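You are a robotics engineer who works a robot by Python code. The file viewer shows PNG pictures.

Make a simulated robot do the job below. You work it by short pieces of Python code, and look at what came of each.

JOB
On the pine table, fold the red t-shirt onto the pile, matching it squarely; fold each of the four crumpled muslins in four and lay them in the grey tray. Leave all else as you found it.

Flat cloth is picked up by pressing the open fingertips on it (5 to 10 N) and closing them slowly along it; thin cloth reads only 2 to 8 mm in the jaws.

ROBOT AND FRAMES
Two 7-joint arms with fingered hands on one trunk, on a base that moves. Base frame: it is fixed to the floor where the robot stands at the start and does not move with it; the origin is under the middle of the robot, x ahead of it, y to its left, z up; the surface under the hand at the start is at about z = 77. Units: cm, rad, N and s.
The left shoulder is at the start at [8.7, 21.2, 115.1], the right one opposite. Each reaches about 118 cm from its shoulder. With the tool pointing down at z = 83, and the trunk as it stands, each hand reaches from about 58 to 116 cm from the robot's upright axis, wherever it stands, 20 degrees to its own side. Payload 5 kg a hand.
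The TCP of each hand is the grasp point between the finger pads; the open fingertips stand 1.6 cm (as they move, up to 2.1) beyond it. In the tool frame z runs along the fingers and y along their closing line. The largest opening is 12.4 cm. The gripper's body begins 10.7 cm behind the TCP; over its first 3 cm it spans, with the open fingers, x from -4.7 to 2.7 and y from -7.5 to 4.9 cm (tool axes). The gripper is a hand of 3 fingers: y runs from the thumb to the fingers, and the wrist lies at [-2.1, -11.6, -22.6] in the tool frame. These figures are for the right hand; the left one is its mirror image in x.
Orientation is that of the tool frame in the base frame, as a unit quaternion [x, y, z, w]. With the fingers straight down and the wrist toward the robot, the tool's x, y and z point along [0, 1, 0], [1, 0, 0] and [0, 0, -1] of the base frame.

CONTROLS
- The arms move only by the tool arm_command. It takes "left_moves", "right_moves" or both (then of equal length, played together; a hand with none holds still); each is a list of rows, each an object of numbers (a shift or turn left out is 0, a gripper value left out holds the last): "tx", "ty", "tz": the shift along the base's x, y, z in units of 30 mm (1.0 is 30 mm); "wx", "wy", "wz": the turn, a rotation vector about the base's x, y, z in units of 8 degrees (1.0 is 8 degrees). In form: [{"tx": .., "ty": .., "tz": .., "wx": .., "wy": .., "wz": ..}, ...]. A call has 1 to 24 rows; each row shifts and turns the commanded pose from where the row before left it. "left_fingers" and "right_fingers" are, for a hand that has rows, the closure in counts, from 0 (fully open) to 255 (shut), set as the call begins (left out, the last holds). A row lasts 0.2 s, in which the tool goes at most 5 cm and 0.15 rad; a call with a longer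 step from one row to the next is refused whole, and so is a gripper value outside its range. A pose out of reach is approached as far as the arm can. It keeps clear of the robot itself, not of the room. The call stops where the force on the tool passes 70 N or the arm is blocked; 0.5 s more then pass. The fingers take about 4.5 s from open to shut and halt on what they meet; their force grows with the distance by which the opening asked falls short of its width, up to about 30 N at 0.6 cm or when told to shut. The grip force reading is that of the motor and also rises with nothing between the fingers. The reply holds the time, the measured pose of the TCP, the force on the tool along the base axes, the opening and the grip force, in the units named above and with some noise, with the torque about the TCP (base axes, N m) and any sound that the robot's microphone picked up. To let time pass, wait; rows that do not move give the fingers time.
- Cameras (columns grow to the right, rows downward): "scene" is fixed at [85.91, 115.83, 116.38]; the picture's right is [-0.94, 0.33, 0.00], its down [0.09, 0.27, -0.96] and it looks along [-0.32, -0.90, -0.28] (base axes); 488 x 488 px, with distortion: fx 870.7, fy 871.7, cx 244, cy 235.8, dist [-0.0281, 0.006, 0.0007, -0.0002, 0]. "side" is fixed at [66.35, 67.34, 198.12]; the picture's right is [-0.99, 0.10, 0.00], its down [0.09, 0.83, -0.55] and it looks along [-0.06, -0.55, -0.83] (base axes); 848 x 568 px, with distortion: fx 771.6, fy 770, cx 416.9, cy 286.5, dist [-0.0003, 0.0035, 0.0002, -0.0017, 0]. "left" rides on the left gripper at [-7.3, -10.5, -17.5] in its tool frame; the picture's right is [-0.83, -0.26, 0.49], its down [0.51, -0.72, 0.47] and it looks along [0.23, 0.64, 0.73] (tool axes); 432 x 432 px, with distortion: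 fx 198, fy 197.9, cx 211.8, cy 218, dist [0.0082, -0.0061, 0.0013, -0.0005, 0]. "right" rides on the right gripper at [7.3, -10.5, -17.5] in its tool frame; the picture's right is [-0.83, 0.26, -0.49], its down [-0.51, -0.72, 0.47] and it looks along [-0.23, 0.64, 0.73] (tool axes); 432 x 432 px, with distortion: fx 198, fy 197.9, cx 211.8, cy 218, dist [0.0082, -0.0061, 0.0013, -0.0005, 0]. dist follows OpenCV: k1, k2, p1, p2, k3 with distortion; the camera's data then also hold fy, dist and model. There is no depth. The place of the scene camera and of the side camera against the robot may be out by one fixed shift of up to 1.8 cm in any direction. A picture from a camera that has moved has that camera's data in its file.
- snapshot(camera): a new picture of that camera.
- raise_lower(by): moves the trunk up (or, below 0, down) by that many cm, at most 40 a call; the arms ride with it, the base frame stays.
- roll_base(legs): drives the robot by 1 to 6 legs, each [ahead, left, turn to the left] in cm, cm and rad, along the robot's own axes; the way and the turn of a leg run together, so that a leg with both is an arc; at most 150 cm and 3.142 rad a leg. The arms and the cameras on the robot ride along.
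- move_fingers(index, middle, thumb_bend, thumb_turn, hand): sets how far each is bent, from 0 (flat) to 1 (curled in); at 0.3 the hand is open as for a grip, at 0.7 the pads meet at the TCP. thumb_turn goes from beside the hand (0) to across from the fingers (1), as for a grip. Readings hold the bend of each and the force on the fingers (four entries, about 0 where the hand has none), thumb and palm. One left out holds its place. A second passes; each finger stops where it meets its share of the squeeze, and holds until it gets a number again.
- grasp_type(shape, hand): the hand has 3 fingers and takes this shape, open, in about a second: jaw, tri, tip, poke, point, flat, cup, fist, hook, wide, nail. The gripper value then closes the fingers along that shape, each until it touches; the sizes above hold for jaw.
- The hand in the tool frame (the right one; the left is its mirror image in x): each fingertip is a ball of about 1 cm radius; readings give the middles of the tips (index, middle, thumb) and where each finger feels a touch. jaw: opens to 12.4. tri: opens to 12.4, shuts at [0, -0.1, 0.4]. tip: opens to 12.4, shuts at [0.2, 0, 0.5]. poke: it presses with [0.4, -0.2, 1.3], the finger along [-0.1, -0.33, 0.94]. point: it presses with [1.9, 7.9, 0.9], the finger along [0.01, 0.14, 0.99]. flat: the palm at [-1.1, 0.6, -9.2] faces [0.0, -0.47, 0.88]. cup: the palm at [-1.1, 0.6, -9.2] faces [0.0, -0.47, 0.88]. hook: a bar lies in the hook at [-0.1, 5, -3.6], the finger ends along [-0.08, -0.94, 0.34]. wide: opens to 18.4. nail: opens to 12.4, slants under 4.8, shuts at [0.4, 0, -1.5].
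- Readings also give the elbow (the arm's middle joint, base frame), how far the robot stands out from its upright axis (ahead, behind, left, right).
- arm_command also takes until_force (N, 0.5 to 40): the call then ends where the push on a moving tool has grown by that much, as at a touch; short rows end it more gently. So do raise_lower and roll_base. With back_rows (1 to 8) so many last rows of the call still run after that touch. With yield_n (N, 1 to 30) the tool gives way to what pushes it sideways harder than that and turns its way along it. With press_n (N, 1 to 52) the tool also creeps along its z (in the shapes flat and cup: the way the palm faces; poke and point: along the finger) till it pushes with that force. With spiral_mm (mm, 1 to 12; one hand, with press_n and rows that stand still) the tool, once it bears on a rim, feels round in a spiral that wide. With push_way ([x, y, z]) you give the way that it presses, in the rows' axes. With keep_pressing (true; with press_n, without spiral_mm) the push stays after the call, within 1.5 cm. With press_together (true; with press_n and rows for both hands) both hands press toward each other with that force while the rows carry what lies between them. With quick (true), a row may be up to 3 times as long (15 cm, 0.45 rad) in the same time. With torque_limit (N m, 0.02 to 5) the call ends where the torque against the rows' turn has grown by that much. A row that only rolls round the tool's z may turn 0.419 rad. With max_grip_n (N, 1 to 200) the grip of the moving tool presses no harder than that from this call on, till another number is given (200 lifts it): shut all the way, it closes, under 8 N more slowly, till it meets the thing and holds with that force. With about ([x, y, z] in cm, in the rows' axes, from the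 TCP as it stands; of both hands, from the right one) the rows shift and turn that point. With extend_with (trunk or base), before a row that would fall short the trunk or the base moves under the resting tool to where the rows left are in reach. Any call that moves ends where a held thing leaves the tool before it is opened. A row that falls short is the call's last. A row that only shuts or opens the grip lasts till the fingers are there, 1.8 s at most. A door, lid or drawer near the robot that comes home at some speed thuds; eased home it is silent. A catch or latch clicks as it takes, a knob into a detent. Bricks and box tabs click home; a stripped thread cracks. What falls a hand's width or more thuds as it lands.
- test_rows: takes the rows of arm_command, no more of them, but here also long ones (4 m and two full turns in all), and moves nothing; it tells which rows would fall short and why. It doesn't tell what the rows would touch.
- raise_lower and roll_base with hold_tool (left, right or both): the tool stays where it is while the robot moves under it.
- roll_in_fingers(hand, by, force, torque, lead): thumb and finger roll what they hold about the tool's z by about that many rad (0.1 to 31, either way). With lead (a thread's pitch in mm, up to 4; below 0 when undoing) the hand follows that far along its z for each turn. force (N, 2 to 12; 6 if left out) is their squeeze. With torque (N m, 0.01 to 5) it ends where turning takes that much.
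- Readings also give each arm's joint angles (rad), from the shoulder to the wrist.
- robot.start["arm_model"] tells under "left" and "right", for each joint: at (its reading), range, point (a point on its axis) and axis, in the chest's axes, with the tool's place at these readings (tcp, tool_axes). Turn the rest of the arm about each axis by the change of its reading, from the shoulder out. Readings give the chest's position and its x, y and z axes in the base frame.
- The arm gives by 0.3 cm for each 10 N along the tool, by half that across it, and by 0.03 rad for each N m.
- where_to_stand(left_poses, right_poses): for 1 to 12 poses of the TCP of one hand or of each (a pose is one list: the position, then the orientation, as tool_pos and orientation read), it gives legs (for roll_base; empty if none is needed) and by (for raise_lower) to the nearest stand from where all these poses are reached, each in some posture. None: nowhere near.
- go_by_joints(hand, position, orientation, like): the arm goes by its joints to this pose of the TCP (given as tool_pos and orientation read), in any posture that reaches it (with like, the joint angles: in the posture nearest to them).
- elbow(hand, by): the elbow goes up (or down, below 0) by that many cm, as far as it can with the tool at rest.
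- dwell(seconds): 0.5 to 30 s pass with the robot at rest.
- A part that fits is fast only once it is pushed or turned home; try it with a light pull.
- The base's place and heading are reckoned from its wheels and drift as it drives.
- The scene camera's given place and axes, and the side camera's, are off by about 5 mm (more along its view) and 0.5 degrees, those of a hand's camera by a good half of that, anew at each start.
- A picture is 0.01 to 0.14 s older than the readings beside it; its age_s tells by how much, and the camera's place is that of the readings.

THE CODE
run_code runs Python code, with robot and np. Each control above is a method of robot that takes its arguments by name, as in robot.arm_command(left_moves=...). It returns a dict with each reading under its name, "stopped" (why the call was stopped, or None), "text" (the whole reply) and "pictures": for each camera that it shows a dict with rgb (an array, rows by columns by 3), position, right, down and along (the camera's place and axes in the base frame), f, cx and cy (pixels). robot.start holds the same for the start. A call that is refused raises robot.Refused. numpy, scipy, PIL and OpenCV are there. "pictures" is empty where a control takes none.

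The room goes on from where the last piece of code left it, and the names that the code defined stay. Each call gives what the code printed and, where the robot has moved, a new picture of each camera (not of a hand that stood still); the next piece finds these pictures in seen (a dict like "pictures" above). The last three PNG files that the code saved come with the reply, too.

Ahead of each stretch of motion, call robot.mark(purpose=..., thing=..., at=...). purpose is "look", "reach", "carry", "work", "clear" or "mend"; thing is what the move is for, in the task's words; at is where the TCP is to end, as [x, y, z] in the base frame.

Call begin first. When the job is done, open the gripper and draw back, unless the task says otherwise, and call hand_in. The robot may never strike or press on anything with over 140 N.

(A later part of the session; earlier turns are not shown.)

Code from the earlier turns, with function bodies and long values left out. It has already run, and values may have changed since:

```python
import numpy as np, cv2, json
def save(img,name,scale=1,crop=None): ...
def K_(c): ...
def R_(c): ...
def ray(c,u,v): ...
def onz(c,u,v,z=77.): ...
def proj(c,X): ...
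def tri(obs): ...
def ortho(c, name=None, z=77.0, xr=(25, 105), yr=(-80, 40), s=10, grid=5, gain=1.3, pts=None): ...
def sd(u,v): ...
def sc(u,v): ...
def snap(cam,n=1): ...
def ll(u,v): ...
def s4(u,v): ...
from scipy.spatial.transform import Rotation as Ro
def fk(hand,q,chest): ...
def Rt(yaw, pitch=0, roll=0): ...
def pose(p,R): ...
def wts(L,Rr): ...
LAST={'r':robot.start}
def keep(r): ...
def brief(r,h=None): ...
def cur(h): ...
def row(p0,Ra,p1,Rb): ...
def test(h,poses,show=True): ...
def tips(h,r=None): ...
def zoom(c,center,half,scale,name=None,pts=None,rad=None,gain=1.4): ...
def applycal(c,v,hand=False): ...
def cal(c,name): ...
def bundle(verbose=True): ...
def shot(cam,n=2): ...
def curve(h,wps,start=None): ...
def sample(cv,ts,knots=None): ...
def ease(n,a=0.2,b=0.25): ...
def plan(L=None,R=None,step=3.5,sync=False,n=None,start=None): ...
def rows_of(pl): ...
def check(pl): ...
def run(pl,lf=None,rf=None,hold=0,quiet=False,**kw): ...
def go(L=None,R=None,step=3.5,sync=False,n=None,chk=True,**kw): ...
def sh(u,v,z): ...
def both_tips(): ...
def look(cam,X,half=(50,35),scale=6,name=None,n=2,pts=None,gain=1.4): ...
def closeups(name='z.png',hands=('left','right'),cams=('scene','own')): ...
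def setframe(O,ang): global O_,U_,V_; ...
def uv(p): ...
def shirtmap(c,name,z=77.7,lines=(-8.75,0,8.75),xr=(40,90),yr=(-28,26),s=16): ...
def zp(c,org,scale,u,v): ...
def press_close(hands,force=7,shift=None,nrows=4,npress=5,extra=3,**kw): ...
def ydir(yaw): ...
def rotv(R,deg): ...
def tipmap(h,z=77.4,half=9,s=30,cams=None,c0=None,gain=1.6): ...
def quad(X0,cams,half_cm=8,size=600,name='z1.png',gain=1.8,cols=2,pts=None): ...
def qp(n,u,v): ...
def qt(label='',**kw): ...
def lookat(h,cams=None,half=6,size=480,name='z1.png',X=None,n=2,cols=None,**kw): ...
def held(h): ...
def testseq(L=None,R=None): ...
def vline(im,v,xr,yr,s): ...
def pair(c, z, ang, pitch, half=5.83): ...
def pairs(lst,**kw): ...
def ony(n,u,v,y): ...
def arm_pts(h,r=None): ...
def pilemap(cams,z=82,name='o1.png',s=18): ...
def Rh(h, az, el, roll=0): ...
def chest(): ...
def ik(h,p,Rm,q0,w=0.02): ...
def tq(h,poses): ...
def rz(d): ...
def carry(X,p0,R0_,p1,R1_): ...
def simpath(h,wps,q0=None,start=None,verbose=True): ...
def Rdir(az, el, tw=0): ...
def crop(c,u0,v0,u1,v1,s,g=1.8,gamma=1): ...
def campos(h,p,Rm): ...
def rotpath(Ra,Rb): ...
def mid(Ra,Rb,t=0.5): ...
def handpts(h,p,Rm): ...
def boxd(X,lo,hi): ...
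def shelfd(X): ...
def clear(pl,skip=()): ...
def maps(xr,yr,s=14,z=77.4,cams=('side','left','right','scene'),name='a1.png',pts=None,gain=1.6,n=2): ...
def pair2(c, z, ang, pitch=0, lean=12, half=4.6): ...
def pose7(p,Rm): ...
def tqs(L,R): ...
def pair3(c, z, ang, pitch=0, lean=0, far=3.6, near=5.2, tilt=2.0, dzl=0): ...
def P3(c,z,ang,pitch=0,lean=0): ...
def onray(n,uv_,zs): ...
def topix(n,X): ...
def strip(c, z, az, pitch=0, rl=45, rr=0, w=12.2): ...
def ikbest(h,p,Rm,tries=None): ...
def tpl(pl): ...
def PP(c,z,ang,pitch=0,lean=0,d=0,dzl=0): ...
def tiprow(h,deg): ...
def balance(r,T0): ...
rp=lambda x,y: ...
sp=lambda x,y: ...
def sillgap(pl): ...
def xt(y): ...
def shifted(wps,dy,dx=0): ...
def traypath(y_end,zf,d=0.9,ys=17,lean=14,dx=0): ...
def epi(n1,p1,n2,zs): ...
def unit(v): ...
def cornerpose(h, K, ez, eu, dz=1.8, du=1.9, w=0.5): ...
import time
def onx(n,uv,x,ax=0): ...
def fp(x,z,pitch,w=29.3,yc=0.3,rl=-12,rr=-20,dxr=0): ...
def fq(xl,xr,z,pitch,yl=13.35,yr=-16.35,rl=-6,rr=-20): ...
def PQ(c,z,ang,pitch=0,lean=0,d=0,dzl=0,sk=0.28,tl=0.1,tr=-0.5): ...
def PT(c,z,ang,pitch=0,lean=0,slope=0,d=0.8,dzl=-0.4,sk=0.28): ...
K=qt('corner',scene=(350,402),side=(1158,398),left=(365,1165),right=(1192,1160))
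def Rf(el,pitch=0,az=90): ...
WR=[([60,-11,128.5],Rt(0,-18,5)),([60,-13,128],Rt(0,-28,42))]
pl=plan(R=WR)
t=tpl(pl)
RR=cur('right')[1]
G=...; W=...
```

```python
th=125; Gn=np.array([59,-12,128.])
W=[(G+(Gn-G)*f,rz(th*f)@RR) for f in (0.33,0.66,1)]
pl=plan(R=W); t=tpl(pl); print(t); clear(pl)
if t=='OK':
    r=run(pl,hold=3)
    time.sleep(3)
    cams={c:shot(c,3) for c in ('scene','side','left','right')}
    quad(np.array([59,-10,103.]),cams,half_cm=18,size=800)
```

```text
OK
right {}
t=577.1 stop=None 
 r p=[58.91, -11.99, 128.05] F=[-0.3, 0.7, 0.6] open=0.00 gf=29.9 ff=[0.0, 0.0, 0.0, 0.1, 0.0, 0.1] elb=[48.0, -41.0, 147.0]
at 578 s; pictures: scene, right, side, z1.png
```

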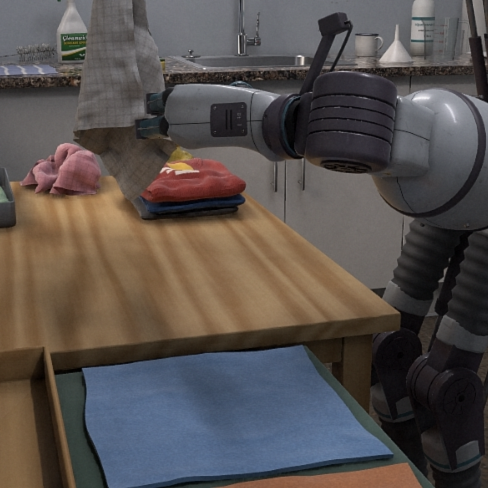

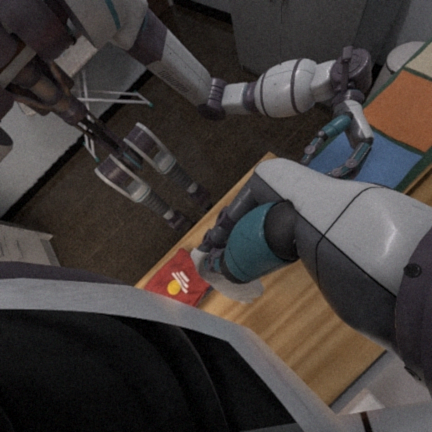

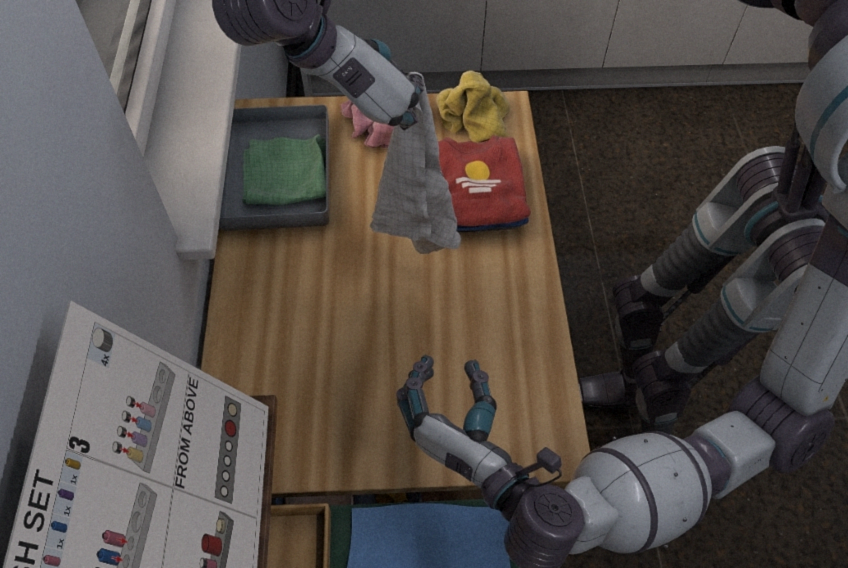

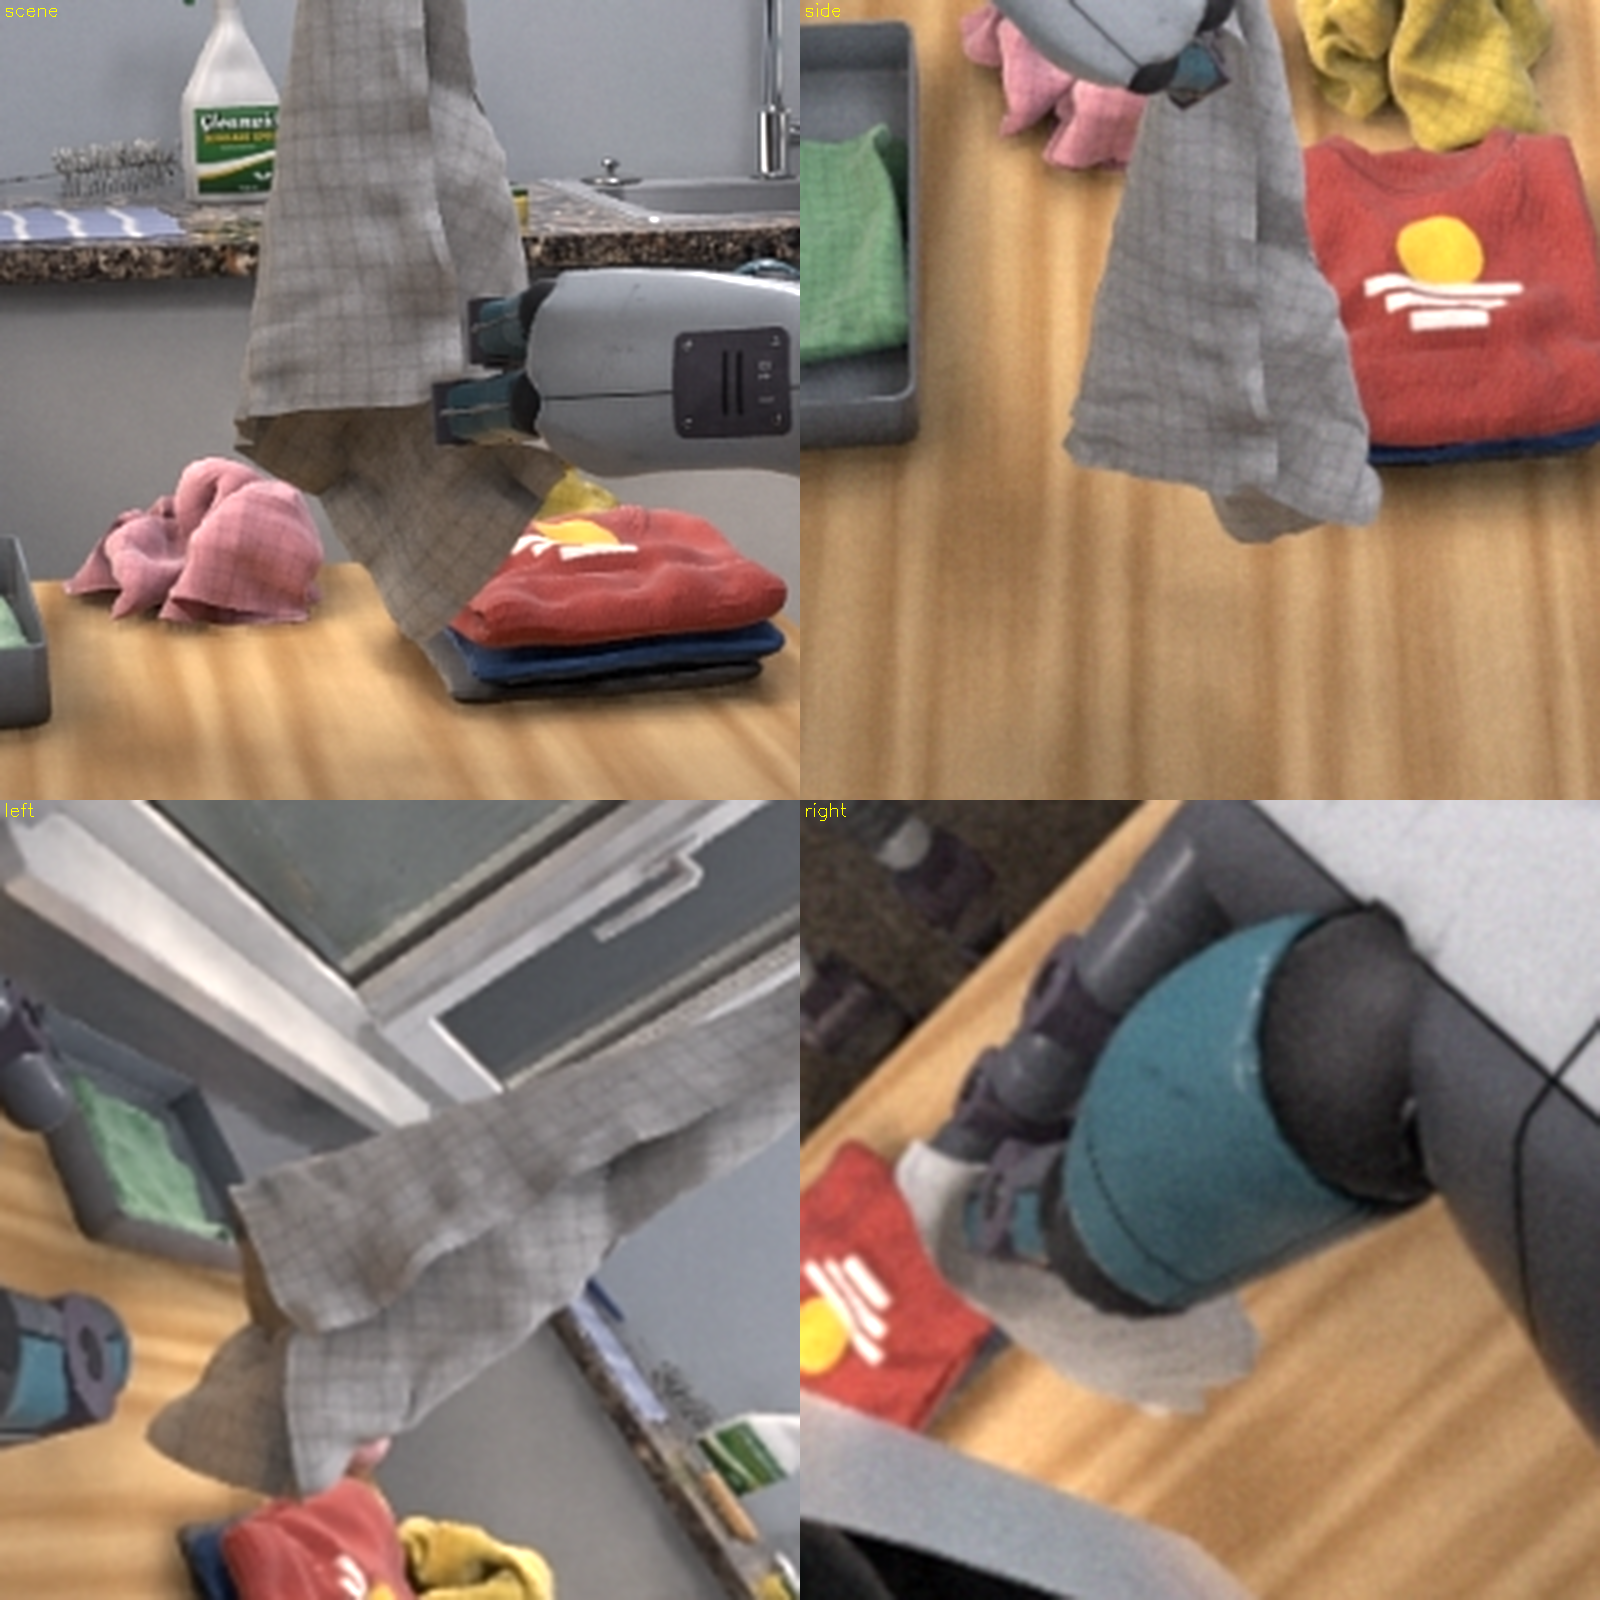

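```python
for yaw,pit,rol in ((90,45,-30),(90,55,-35),(75,55,-35),(90,65,-40)):
    W=[([60,-12,128],Rt(110,5,12)),([60,-12,128.5],Rt((110+yaw)/2,pit*.6,rol*.45)),([60,-12,129],Rt(yaw,pit,rol))]
    pl=plan(R=W); print(yaw,pit,rol,tpl(pl))
simpath('right',W);
```

```text
90 45 -30 OK
90 55 -35 OK
75 55 -35 OK
90 65 -40 OK
r [ 60. -12. 128.] e=0.00 q [ 1.88  0.58 -1.47  1.55  2.36 -1.43 -0.87] elb [ 44. -57. 141.] wr [ 71. -22. 149.]
r [ 60.  -12.  128.5] e=0.00 q [ 1.53  0.94 -1.21  1.97  2.39 -0.64 -1.14] elb [ 33. -70. 130.] wr [ 59. -35. 138.]
r [ 60. -12. 129.] e=0.00 q [ 1.01  0.98 -0.93  2.26  2.25  0.12 -1.32] elb [ 25. -71. 118.] wr [ 47. -34. 126.]
at 578 s; pictures: scene, side
```

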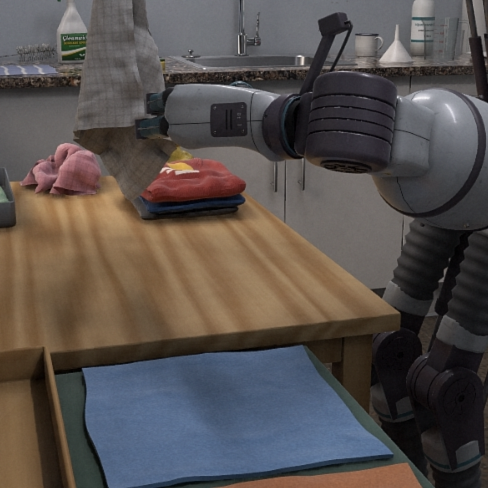

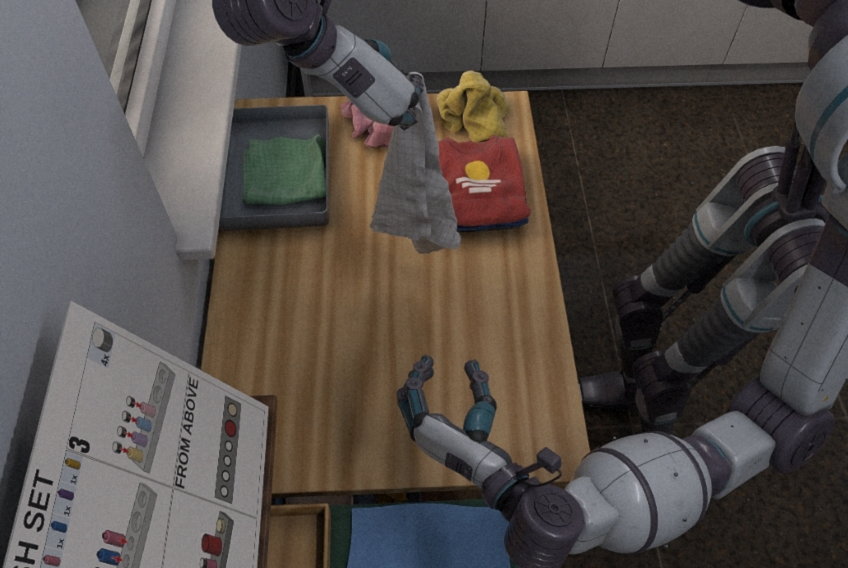

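```python
yaw,pit,rol=90,55,-35
W=[([60,-12,128],Rt(110,5,12)),([60,-12,128.5],Rt((110+yaw)/2,pit*.6,rol*.45)),([60,-12,129],Rt(yaw,pit,rol))]
r=go(R=W,hold=3)
time.sleep(3)
cams={c:shot(c,3) for c in ('scene','side','left','right')}
quad(np.array([59,-8,106.]),cams,half_cm=21,size=800)
```

```text
t=581.8 stop=None 
 r p=[60.05, -12.02, 128.99] F=[-0.1, -0.4, 0.7] open=0.00 gf=30.2 ff=[0.1, 0.0, 0.0, 0.0, 0.1, 0.1] elb=[27.0, -73.0, 129.0]
at 583 s; pictures: scene, right, side, z1.png
```

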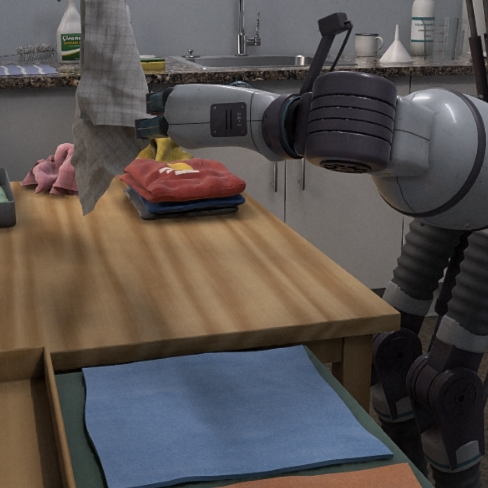

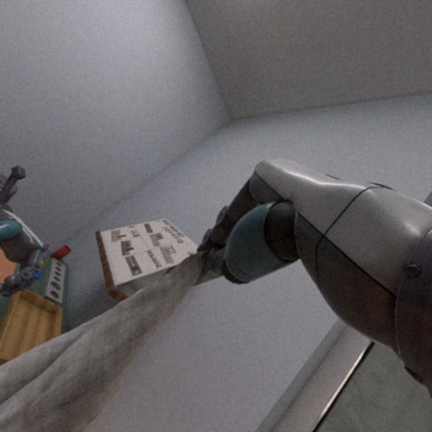

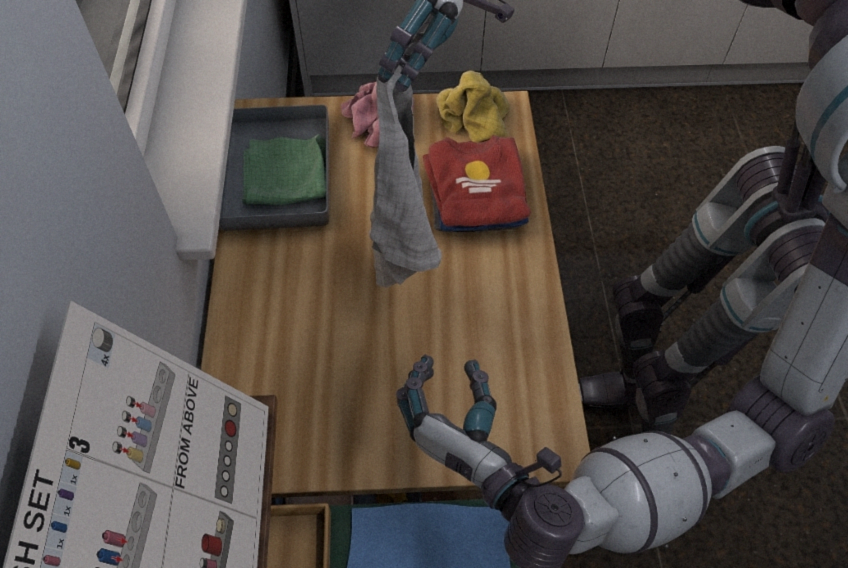

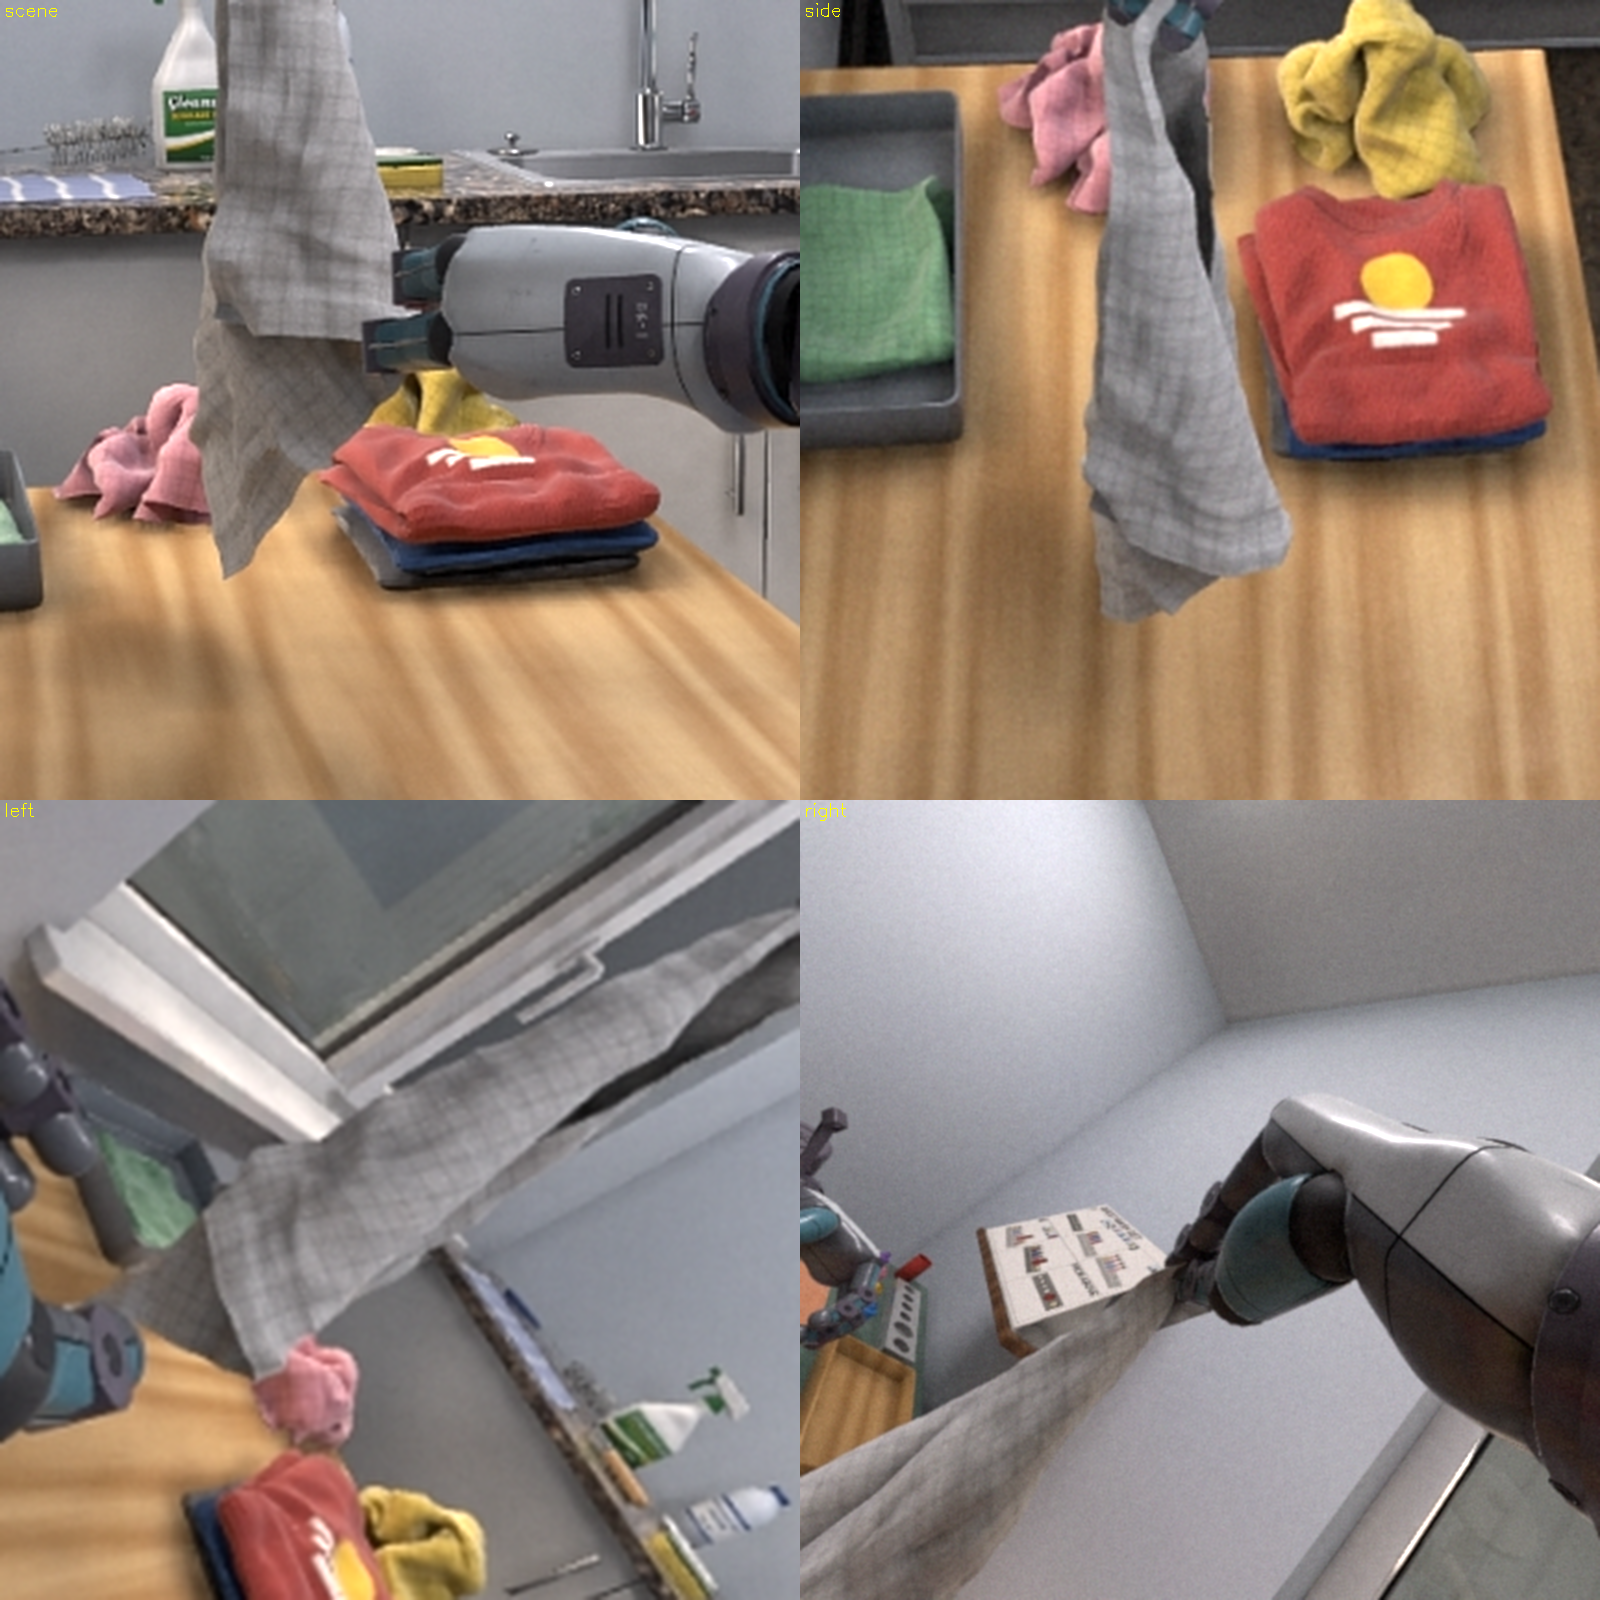

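```python
cams={c:shot(c,4) for c in ('scene','side','left')}
quad(np.array([59,-7,101.]),cams,half_cm=10,size=600,cols=3,gain=2.3)
```

```text
at 583 s; pictures: z1.png
```

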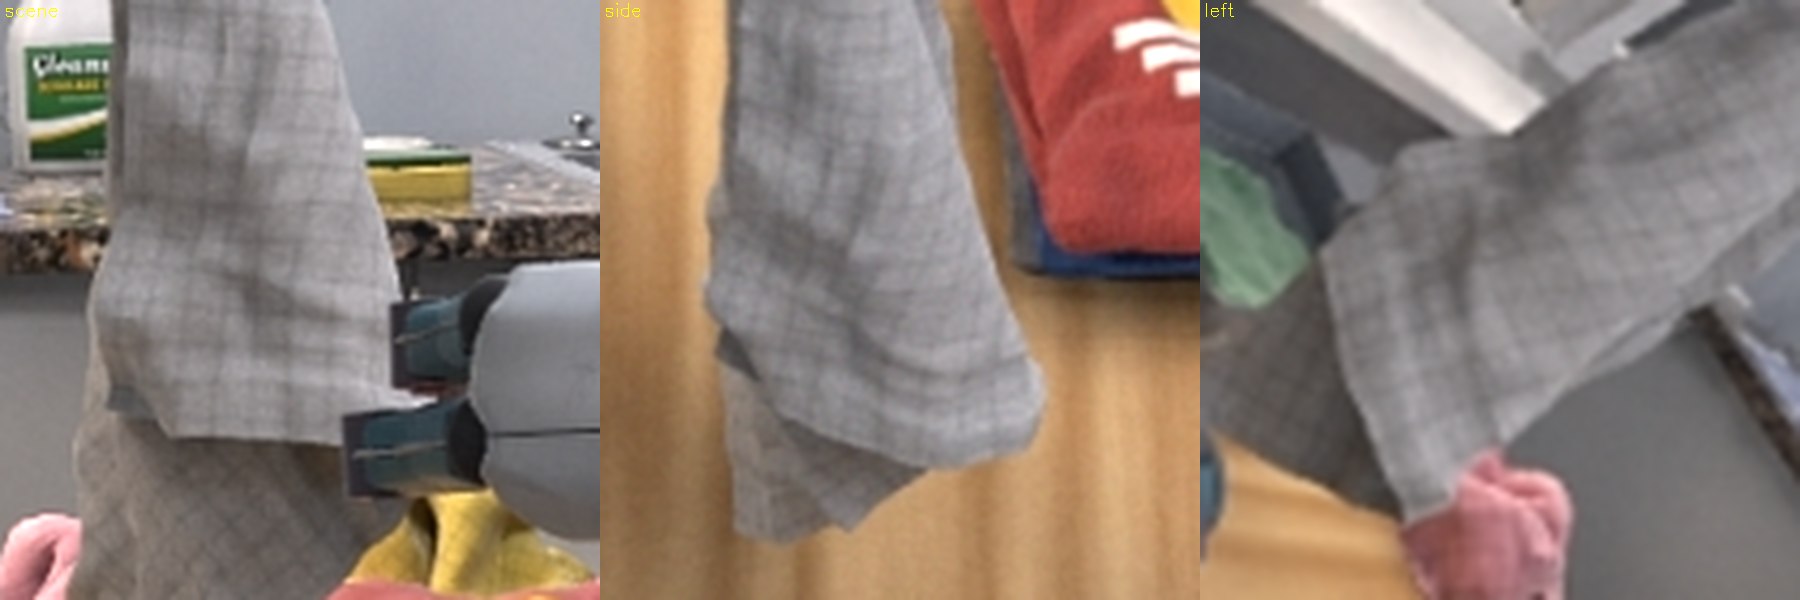

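```python
G,RR=cur('right')
K=qt('corner',side=(1030,447),left=(1405,525)); print(np.linalg.norm(K-G))
Kk=qt('kink',side=(1045,385),left=(1455,495))
Kb=qt('bottom',scene=(290,441),side=(928,468)); print(topix('left',Kb))
Kb2=qt('bottom2',scene=(170,436),side=(778,415))
Ku=qt('up',scene=(388,240),side=(965,200)); print(topix('left',Ku))
for th in (-70,-85):
  for Gn in ([62,-8,130],[66,-8,131]):
    Gn=np.array(Gn,float)
    W=[(G+(Gn-G)*f,rz(th*f)@RR) for f in (0.33,0.66,1)]
    print(th,Gn,(Gn+rz(th)@(K-G)).round(1),tpl(plan(R=W))[:120])
```

```text
corner [54.62 -5.03 95.17] [0.37 0.37]
34.95908179572228
kink [54.43 -6.14 96.88] [0.1 0.1]
bottom [59.5  -3.34 96.99] [0.88 0.88]
[1350.  343.]
bottom2 [63.63 -5.81 97.03] [0.18 0.18]
up [ 56.15  -9.5  102.83] [0.61 0.61]
[1622.  366.]
-70 [ 62.  -8. 130.] [66.7 -0.5 96.2] right hand would fall short: row 6 (row 6: joint 5 at its end (1 is at the shoulder); short by 0.5 cm and 0.14 rad; anot
-70 [ 66.  -8. 131.] [70.7 -0.5 97.2] right hand would fall short: row 6, 7, 8, 9 (row 6: joint 5 at its end (1 is at the shoulder); short by 0.9 cm and 0.14 
-85 [ 62.  -8. 130.] [68.5 -2.  96.2] right hand would fall short: row 7 (row 7: joint 5 at its end (1 is at the shoulder); short by 0.6 cm and 0.14 rad; anot
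-85 [ 66.  -8. 131.] [72.5 -2.  97.2] right hand would fall short: row 6, 7, 8, 9, 10, 11, 12 (row 6: joint 5 at its end (1 is at the shoulder); short by 0.3
at 583 s; pictures: scene, side
```

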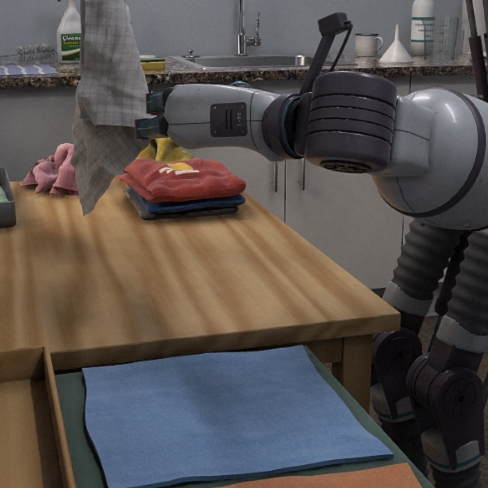

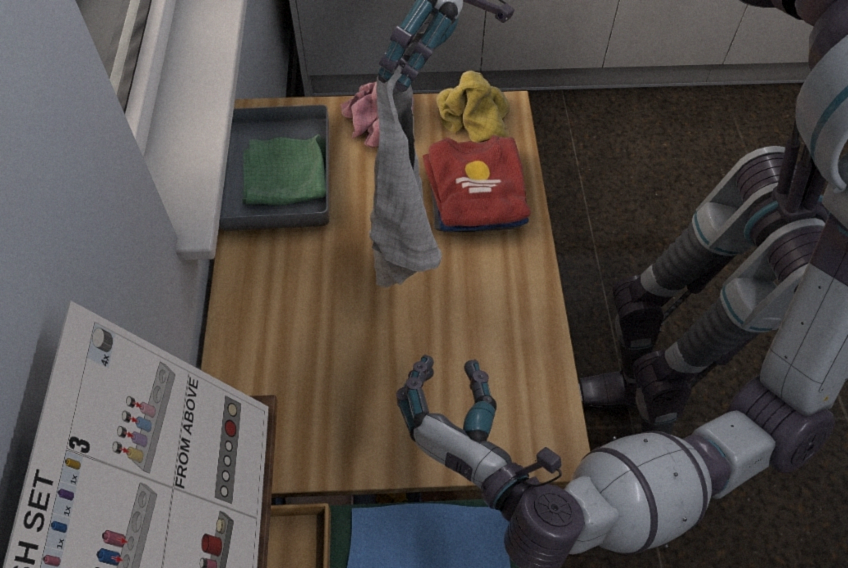

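```python
print(LAST['r']['right_joint angles'])
K=np.array([54.9,-4.0,96.6])
for pit in (55,45,38):
  for Gn in ([58,-8,130],[62,-14,130],[60,-8,124],[66,-20,130]):
    Gn=np.array(Gn,float); th=-75
    W=[(G+(Gn-G)*min(1,f*1.5),Rt(90+th*f,55+(pit-55)*min(1,2*f),-35)) for f in (0.33,0.66,1)]
    print(pit,Gn,tpl(plan(R=W))[:100])
for az in (-75,-60,-45,-30):
    Rm=Rh('left',az,-15); P=np.array([66,-3,98.5])
    print(az,tq('left',[(P-8*Rm[:,2],Rm),(P,Rm)])[:120])
```

```text
[1.471, 1.073, -1.356, 2.232, 2.128, 0.084, -1.04]
55 [ 58.  -8. 130.] right hand would fall short: row 6 (row 6: joint 4, 5 at its end (1 is at the shoulder); short by 0.
55 [ 62. -14. 130.] right hand would fall short: row 7 (row 7: joint 5 at its end (1 is at the shoulder); short by 0.3 c
55 [ 60.  -8. 124.] OK
55 [ 66. -20. 130.] right hand would fall short: row 7 (row 7: joint 5 at its end (1 is at the shoulder); short by 0.2 c
45 [ 58.  -8. 130.] right hand would fall short: row 5, 6, 7, 8, 9, 10 (row 5: joint 3, 4, 5 at its end (1 is at the sho
45 [ 62. -14. 130.] right hand would fall short: row 6, 7, 8, 9, 10 (row 6: joint 3, 5 at its end (1 is at the shoulder)
45 [ 60.  -8. 124.] right hand would fall short: row 5, 6, 7, 8, 9, 10 (row 5: joint 5 at its end (1 is at the shoulder)
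45 [ 66. -20. 130.] right hand would fall short: row 6, 7, 8, 9, 10 (row 6: joint 3, 5 at its end (1 is at the shoulder)
38 [ 58.  -8. 130.] right hand would fall short: row 5, 6, 7, 8, 9, 10, 11 (row 5: joint 3, 5 at its end (1 is at the sh
38 [ 62. -14. 130.] right hand would fall short: row 6, 7, 8, 9, 10, 11 (row 6: joint 3, 5 at its end (1 is at the shoul
38 [ 60.  -8. 124.] right hand would fall short: row 6, 7, 8, 9, 10, 11 (row 6: joint 3, 5 at its end (1 is at the shoul
38 [ 66. -20. 130.] right hand would fall short: row 6, 7, 8, 9, 10, 11 (row 6: joint 3, 5 at its end (1 is at the shoul
-75 OK
-60 OK
-45 OK
-30 OK
at 583 s; pictures: scene, side
```

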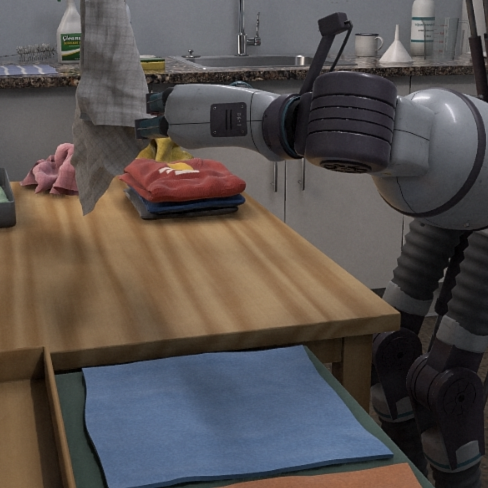

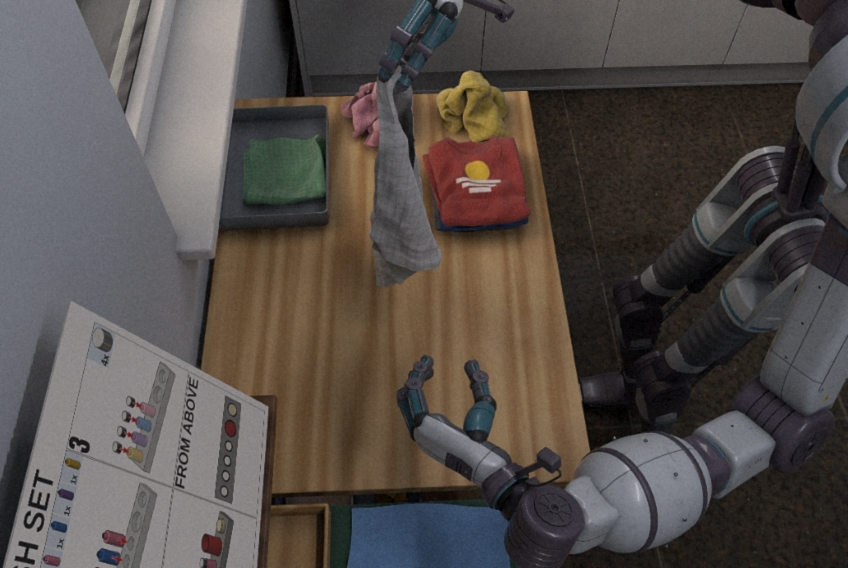

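```python
th=-35; Gn=np.array([64,-11,130.])
Kn=Gn+rz(th)@(K-G); print(Kn)
WR=[((G+Gn)/2,rz(th/2)@RR),(Gn,rz(th)@RR)]
Rm=Rh('left',-50,-12); Pn=Kn+1.8*Rm[:,2]+[0,0,1.9]
WL=[([56,12,101],Rh('left',-75,-12)),(Pn-9*Rm[:,2],Rm)]
pl=plan(L=WL,R=WR,sync=True,n=12); t=tpl(pl); print(t); clear(pl)
print(tqs(WL+[(Pn,Rm)],WR+WR[-1:])); simpath('left',WL+[(Pn,Rm)]);
if t=='OK':
    r=run(pl,hold=3,lf=165)
    time.sleep(3)
    cams={c:shot(c,3) for c in ('scene','side','left')}
    quad(Kn+[1,-2,2],cams,half_cm=10,size=600,cols=3,gain=2.3,pts=np.array([Kn]))
```

```text
[64.38144999 -1.47648196 97.61      ]
OK
left {}
right {}
OK
l [ 56.  12. 101.] e=0.00 q [ 0.09  0.1   0.43  2.06  1.31 -1.15  0.44] elb [ 0. 16. 89.] wr [ 39.  31. 104.]
l [ 59.9   3.9 101. ] e=0.00 q [ 0.03 -0.29  0.29  2.22  0.68 -0.85  0.59] elb [-2. -4. 90.] wr [ 37.  14. 104.]
l [65.5 -2.8 99.1] e=0.00 q [ 0.11 -0.38  0.21  2.08  0.57 -0.76  0.55] elb [ 2. -8. 91.] wr [ 42.   7. 102.]
t=586.1 stop=None 
 l p=[59.81, 3.92, 101.0] F=[-0.9, 0.9, 0.0] open=4.32 gf=0.0 ff=[0.1, 0.0, 0.0, 0.1, 0.1, 0.0] elb=[-5.0, 12.0, 89.0] 
 r p=[63.95, -10.99, 129.98] F=[0.2, 0.2, 0.9] open=0.00 gf=29.5 ff=[0.0, 0.1, 0.0, 0.0, 0.0, 0.1] elb=[37.0, -66.0, 141.0]
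at 587 s; pictures: scene, right, left, side, z1.png
```

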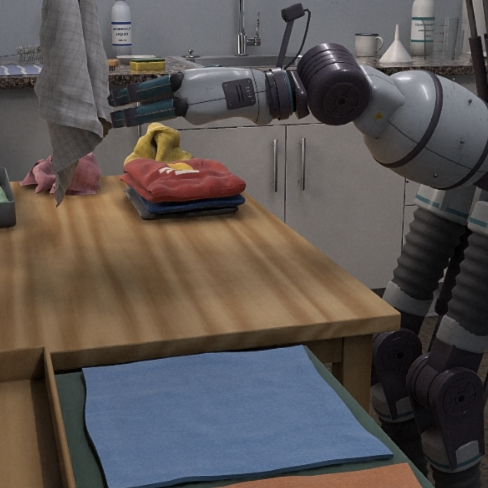

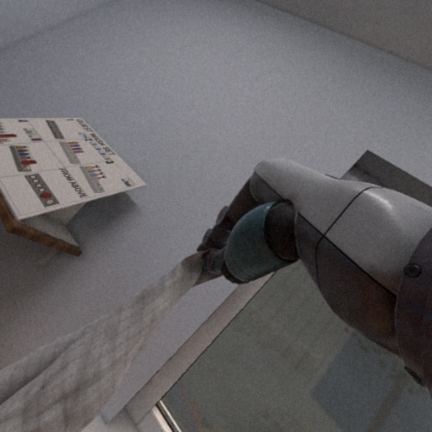

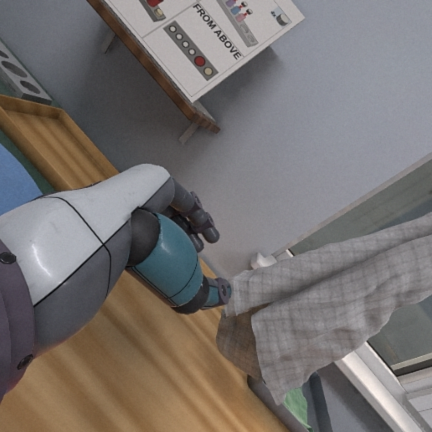

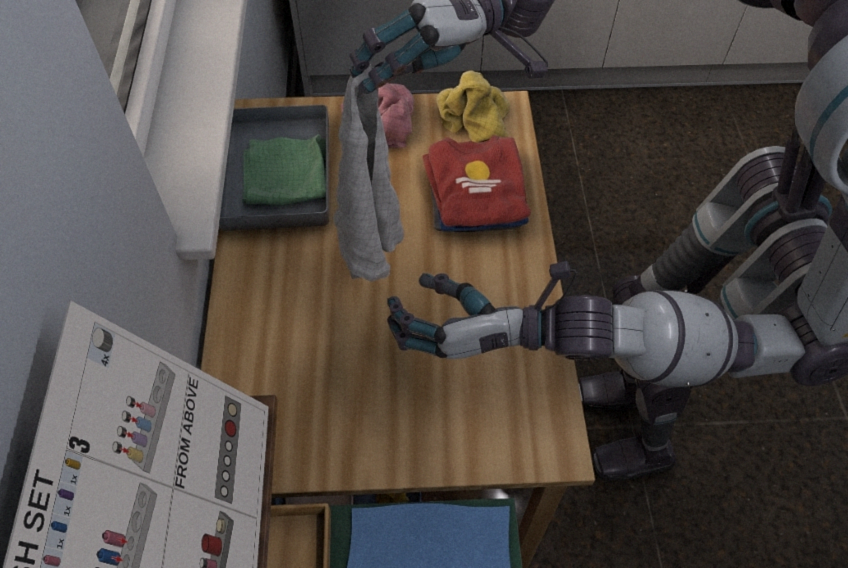

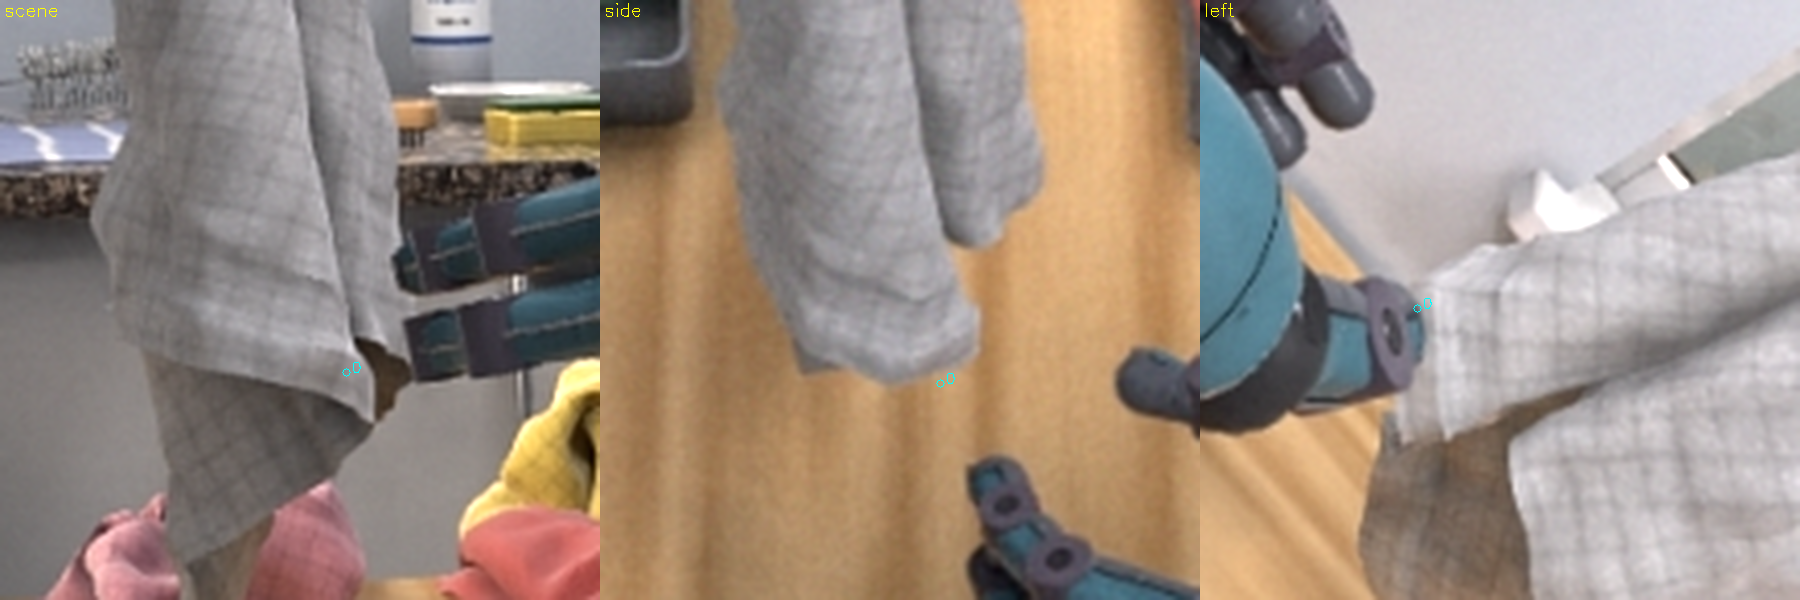

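```python
G=cur('right')[0]
K=qt('corner',scene=(373,422),side=(975,352),left=(1402,442)); print(np.linalg.norm(K-G))
Kk=qt('kink',scene=(368,375),side=(980,312),left=(1447,438))
Kb=qt('bottom',scene=(255,378),side=(890,385)); print(topix('left',Kb))
Kb2=qt('bottom2',scene=(170,362),side=(815,352)); print(topix('left',Kb2))
Ku=qt('up',scene=(335,265),side=(945,240)); print(topix('left',Ku))
Kw=qt('wall',scene=(358,338),side=(975,247),left=(1510,445))
Kw2=qt('wall2',scene=(410,360),side=(1040,190))
print(epi('scene',(320,395),'side',[96,96.5,97]),epi('scene',(320,395),'left',[96,96.5,97]))
```

```text
corner [62.92 -4.33 95.09] [0.35 0.13 0.4 ]
35.534892711249306
kink [62.8  -4.93 96.57] [0.42 0.02 0.42]
bottom [66.67 -1.84 97.41] [0.63 0.63]
[1429.  277.]
bottom2 [69.14 -3.14 97.85] [0.69 0.69]
[1468.  257.]
up [ 63.88  -5.15 100.63] [0.07 0.07]
[1565.  356.]
wall [62.89 -6.5  97.84] [0.19 0.26 0.35]
wall2 [60.41 -9.98 96.58] [0.16 0.16]
[([64.3, -7.0, 96.0], [932.0, 277.0]), ([64.8, -3.9, 96.5], [923.0, 343.0]), ([65.4, -0.8, 97.0], [913.0, 411.0])] [([64.3, -7.0, 96.0], [1491.0, 447.0]), ([64.8, -3.9, 96.5], [1443.0, 366.0]), ([65.4, -0.8, 97.0], [1396.0, 285.0])]
at 587 s; pictures: none, as the robot has not moved
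```

```python
G,RR=cur('right'); Pg=np.array([64.35,-3.6,97.4])
print(LAST['r']['right_joint angles'],LAST['r']['left_joint angles'])
for th2,az in ((-20,-15),(-30,-25),(-40,-35),(-50,-45)):
  for Gn in ([64,-9,130],[68,-6,130]):
    Gn=np.array(Gn,float); Pn=Gn+rz(th2)@(Pg-G); Rm=Rh('left',az,-5)
    a=tpl(plan(R=[(Gn,rz(th2)@RR)],n=10)); b=tpl(plan(L=[(Pn-7*Rm[:,2],Rm),(Pn,Rm)]))
    print(th2,az,Gn,Pn.round(1),'R:',a[:80],'| L:',b[:100])
```

```text
[1.958, 0.831, -1.89, 2.382, 2.852, 1.105, -1.604] [-0.028, 0.049, 0.082, 2.218, 0.51, -0.642, 1.04]
-20 -15 [ 64.  -9. 130.] [66.9 -2.2 97.4] R: right hand would fall short: row 4 (row 4: joint 5 at its end (1 is at the shoul | L: OK
-20 -15 [ 68.  -6. 130.] [70.9  0.8 97.4] R: right hand would fall short: row 2, 3, 4, 5, 6, 7, 9 (row 2: joint 5 at its end  | L: OK
-30 -25 [ 64.  -9. 130.] [68.  -2.8 97.4] R: right hand would fall short: row 3, 4, 5, 6, 7 (row 3: joint 5 at its end (1 is  | L: OK
-30 -25 [ 68.  -6. 130.] [72.   0.2 97.4] R: right hand would fall short: row 2, 3, 4, 5, 6 (row 2: joint 5 at its end (1 is  | L: OK
-40 -35 [ 64.  -9. 130.] [69.1 -3.6 97.4] R: right hand would fall short: row 2, 3, 4, 5, 6, 7, 8 (row 2: joint 5 at its end  | L: OK
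-40 -35 [ 68.  -6. 130.] [73.1 -0.6 97.4] R: right hand would fall short: row 2, 3, 4, 5, 6, 7 (row 2: joint 5 at its end (1  | L: OK
-50 -45 [ 64.  -9. 130.] [69.9 -4.6 97.4] R: right hand would fall short: row 2, 3, 4, 6 (row 2: joint 5 at its end (1 is at  | L: OK
-50 -45 [ 68.  -6. 130.] [73.9 -1.6 97.4] R: right hand would fall short: row 2, 3, 4, 5, 6, 7, 8, 9 (row 2: joint 5 at its e | L: OK
at 587 s; pictures: scene, side
```

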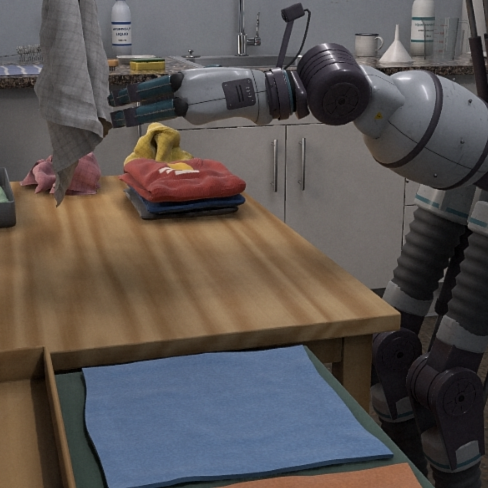

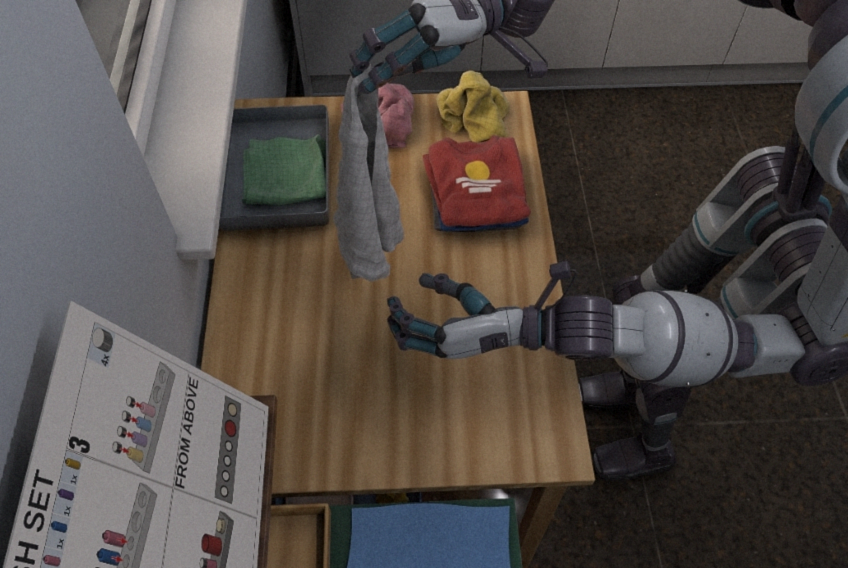

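```python
for az in (-15,-5,5,15):
  for el in (-5,-15):
    Rm=Rh('left',az,el); W=[(Pg-8.5*Rh('left',az-15,el)[:,2],Rh('left',az-15,el)),(Pg-5*Rm[:,2],Rm),(Pg,Rm)]
    pl=plan(L=W,step=2.5); print(az,el,tpl(pl)[:130]); 
    if el==-5: clear(pl)
simpath('left',W);
```

```text
-15 -5 OK
left {}
-15 -15 OK
-5 -5 OK
left {}
-5 -15 OK
5 -5 OK
left {'pile': (6.1, 'wrist', 11)}
5 -15 OK
15 -5 OK
left {'pile': (4.7, 'wrist', 12)}
15 -15 OK
l [56.1 -3.6 99.6] e=0.00 q [-0.14 -0.39 -0.35  2.11 -1.51 -0.89  2.4 ] elb [ -9. -10.  94.] wr [ 34. -15. 103.]
l [59.7 -4.8 98.7] e=0.00 q [ 0.07 -0.39 -0.4   1.88 -1.67 -1.25  2.58] elb [ -0. -10.  92.] wr [ 41. -22. 102.]
l [64.4 -3.6 97.4] e=0.00 q [ 0.16 -0.38 -0.33  1.79 -1.63 -1.23  2.6 ] elb [  4. -10.  92.] wr [ 46. -21. 101.]
at 587 s; pictures: scene, side
```

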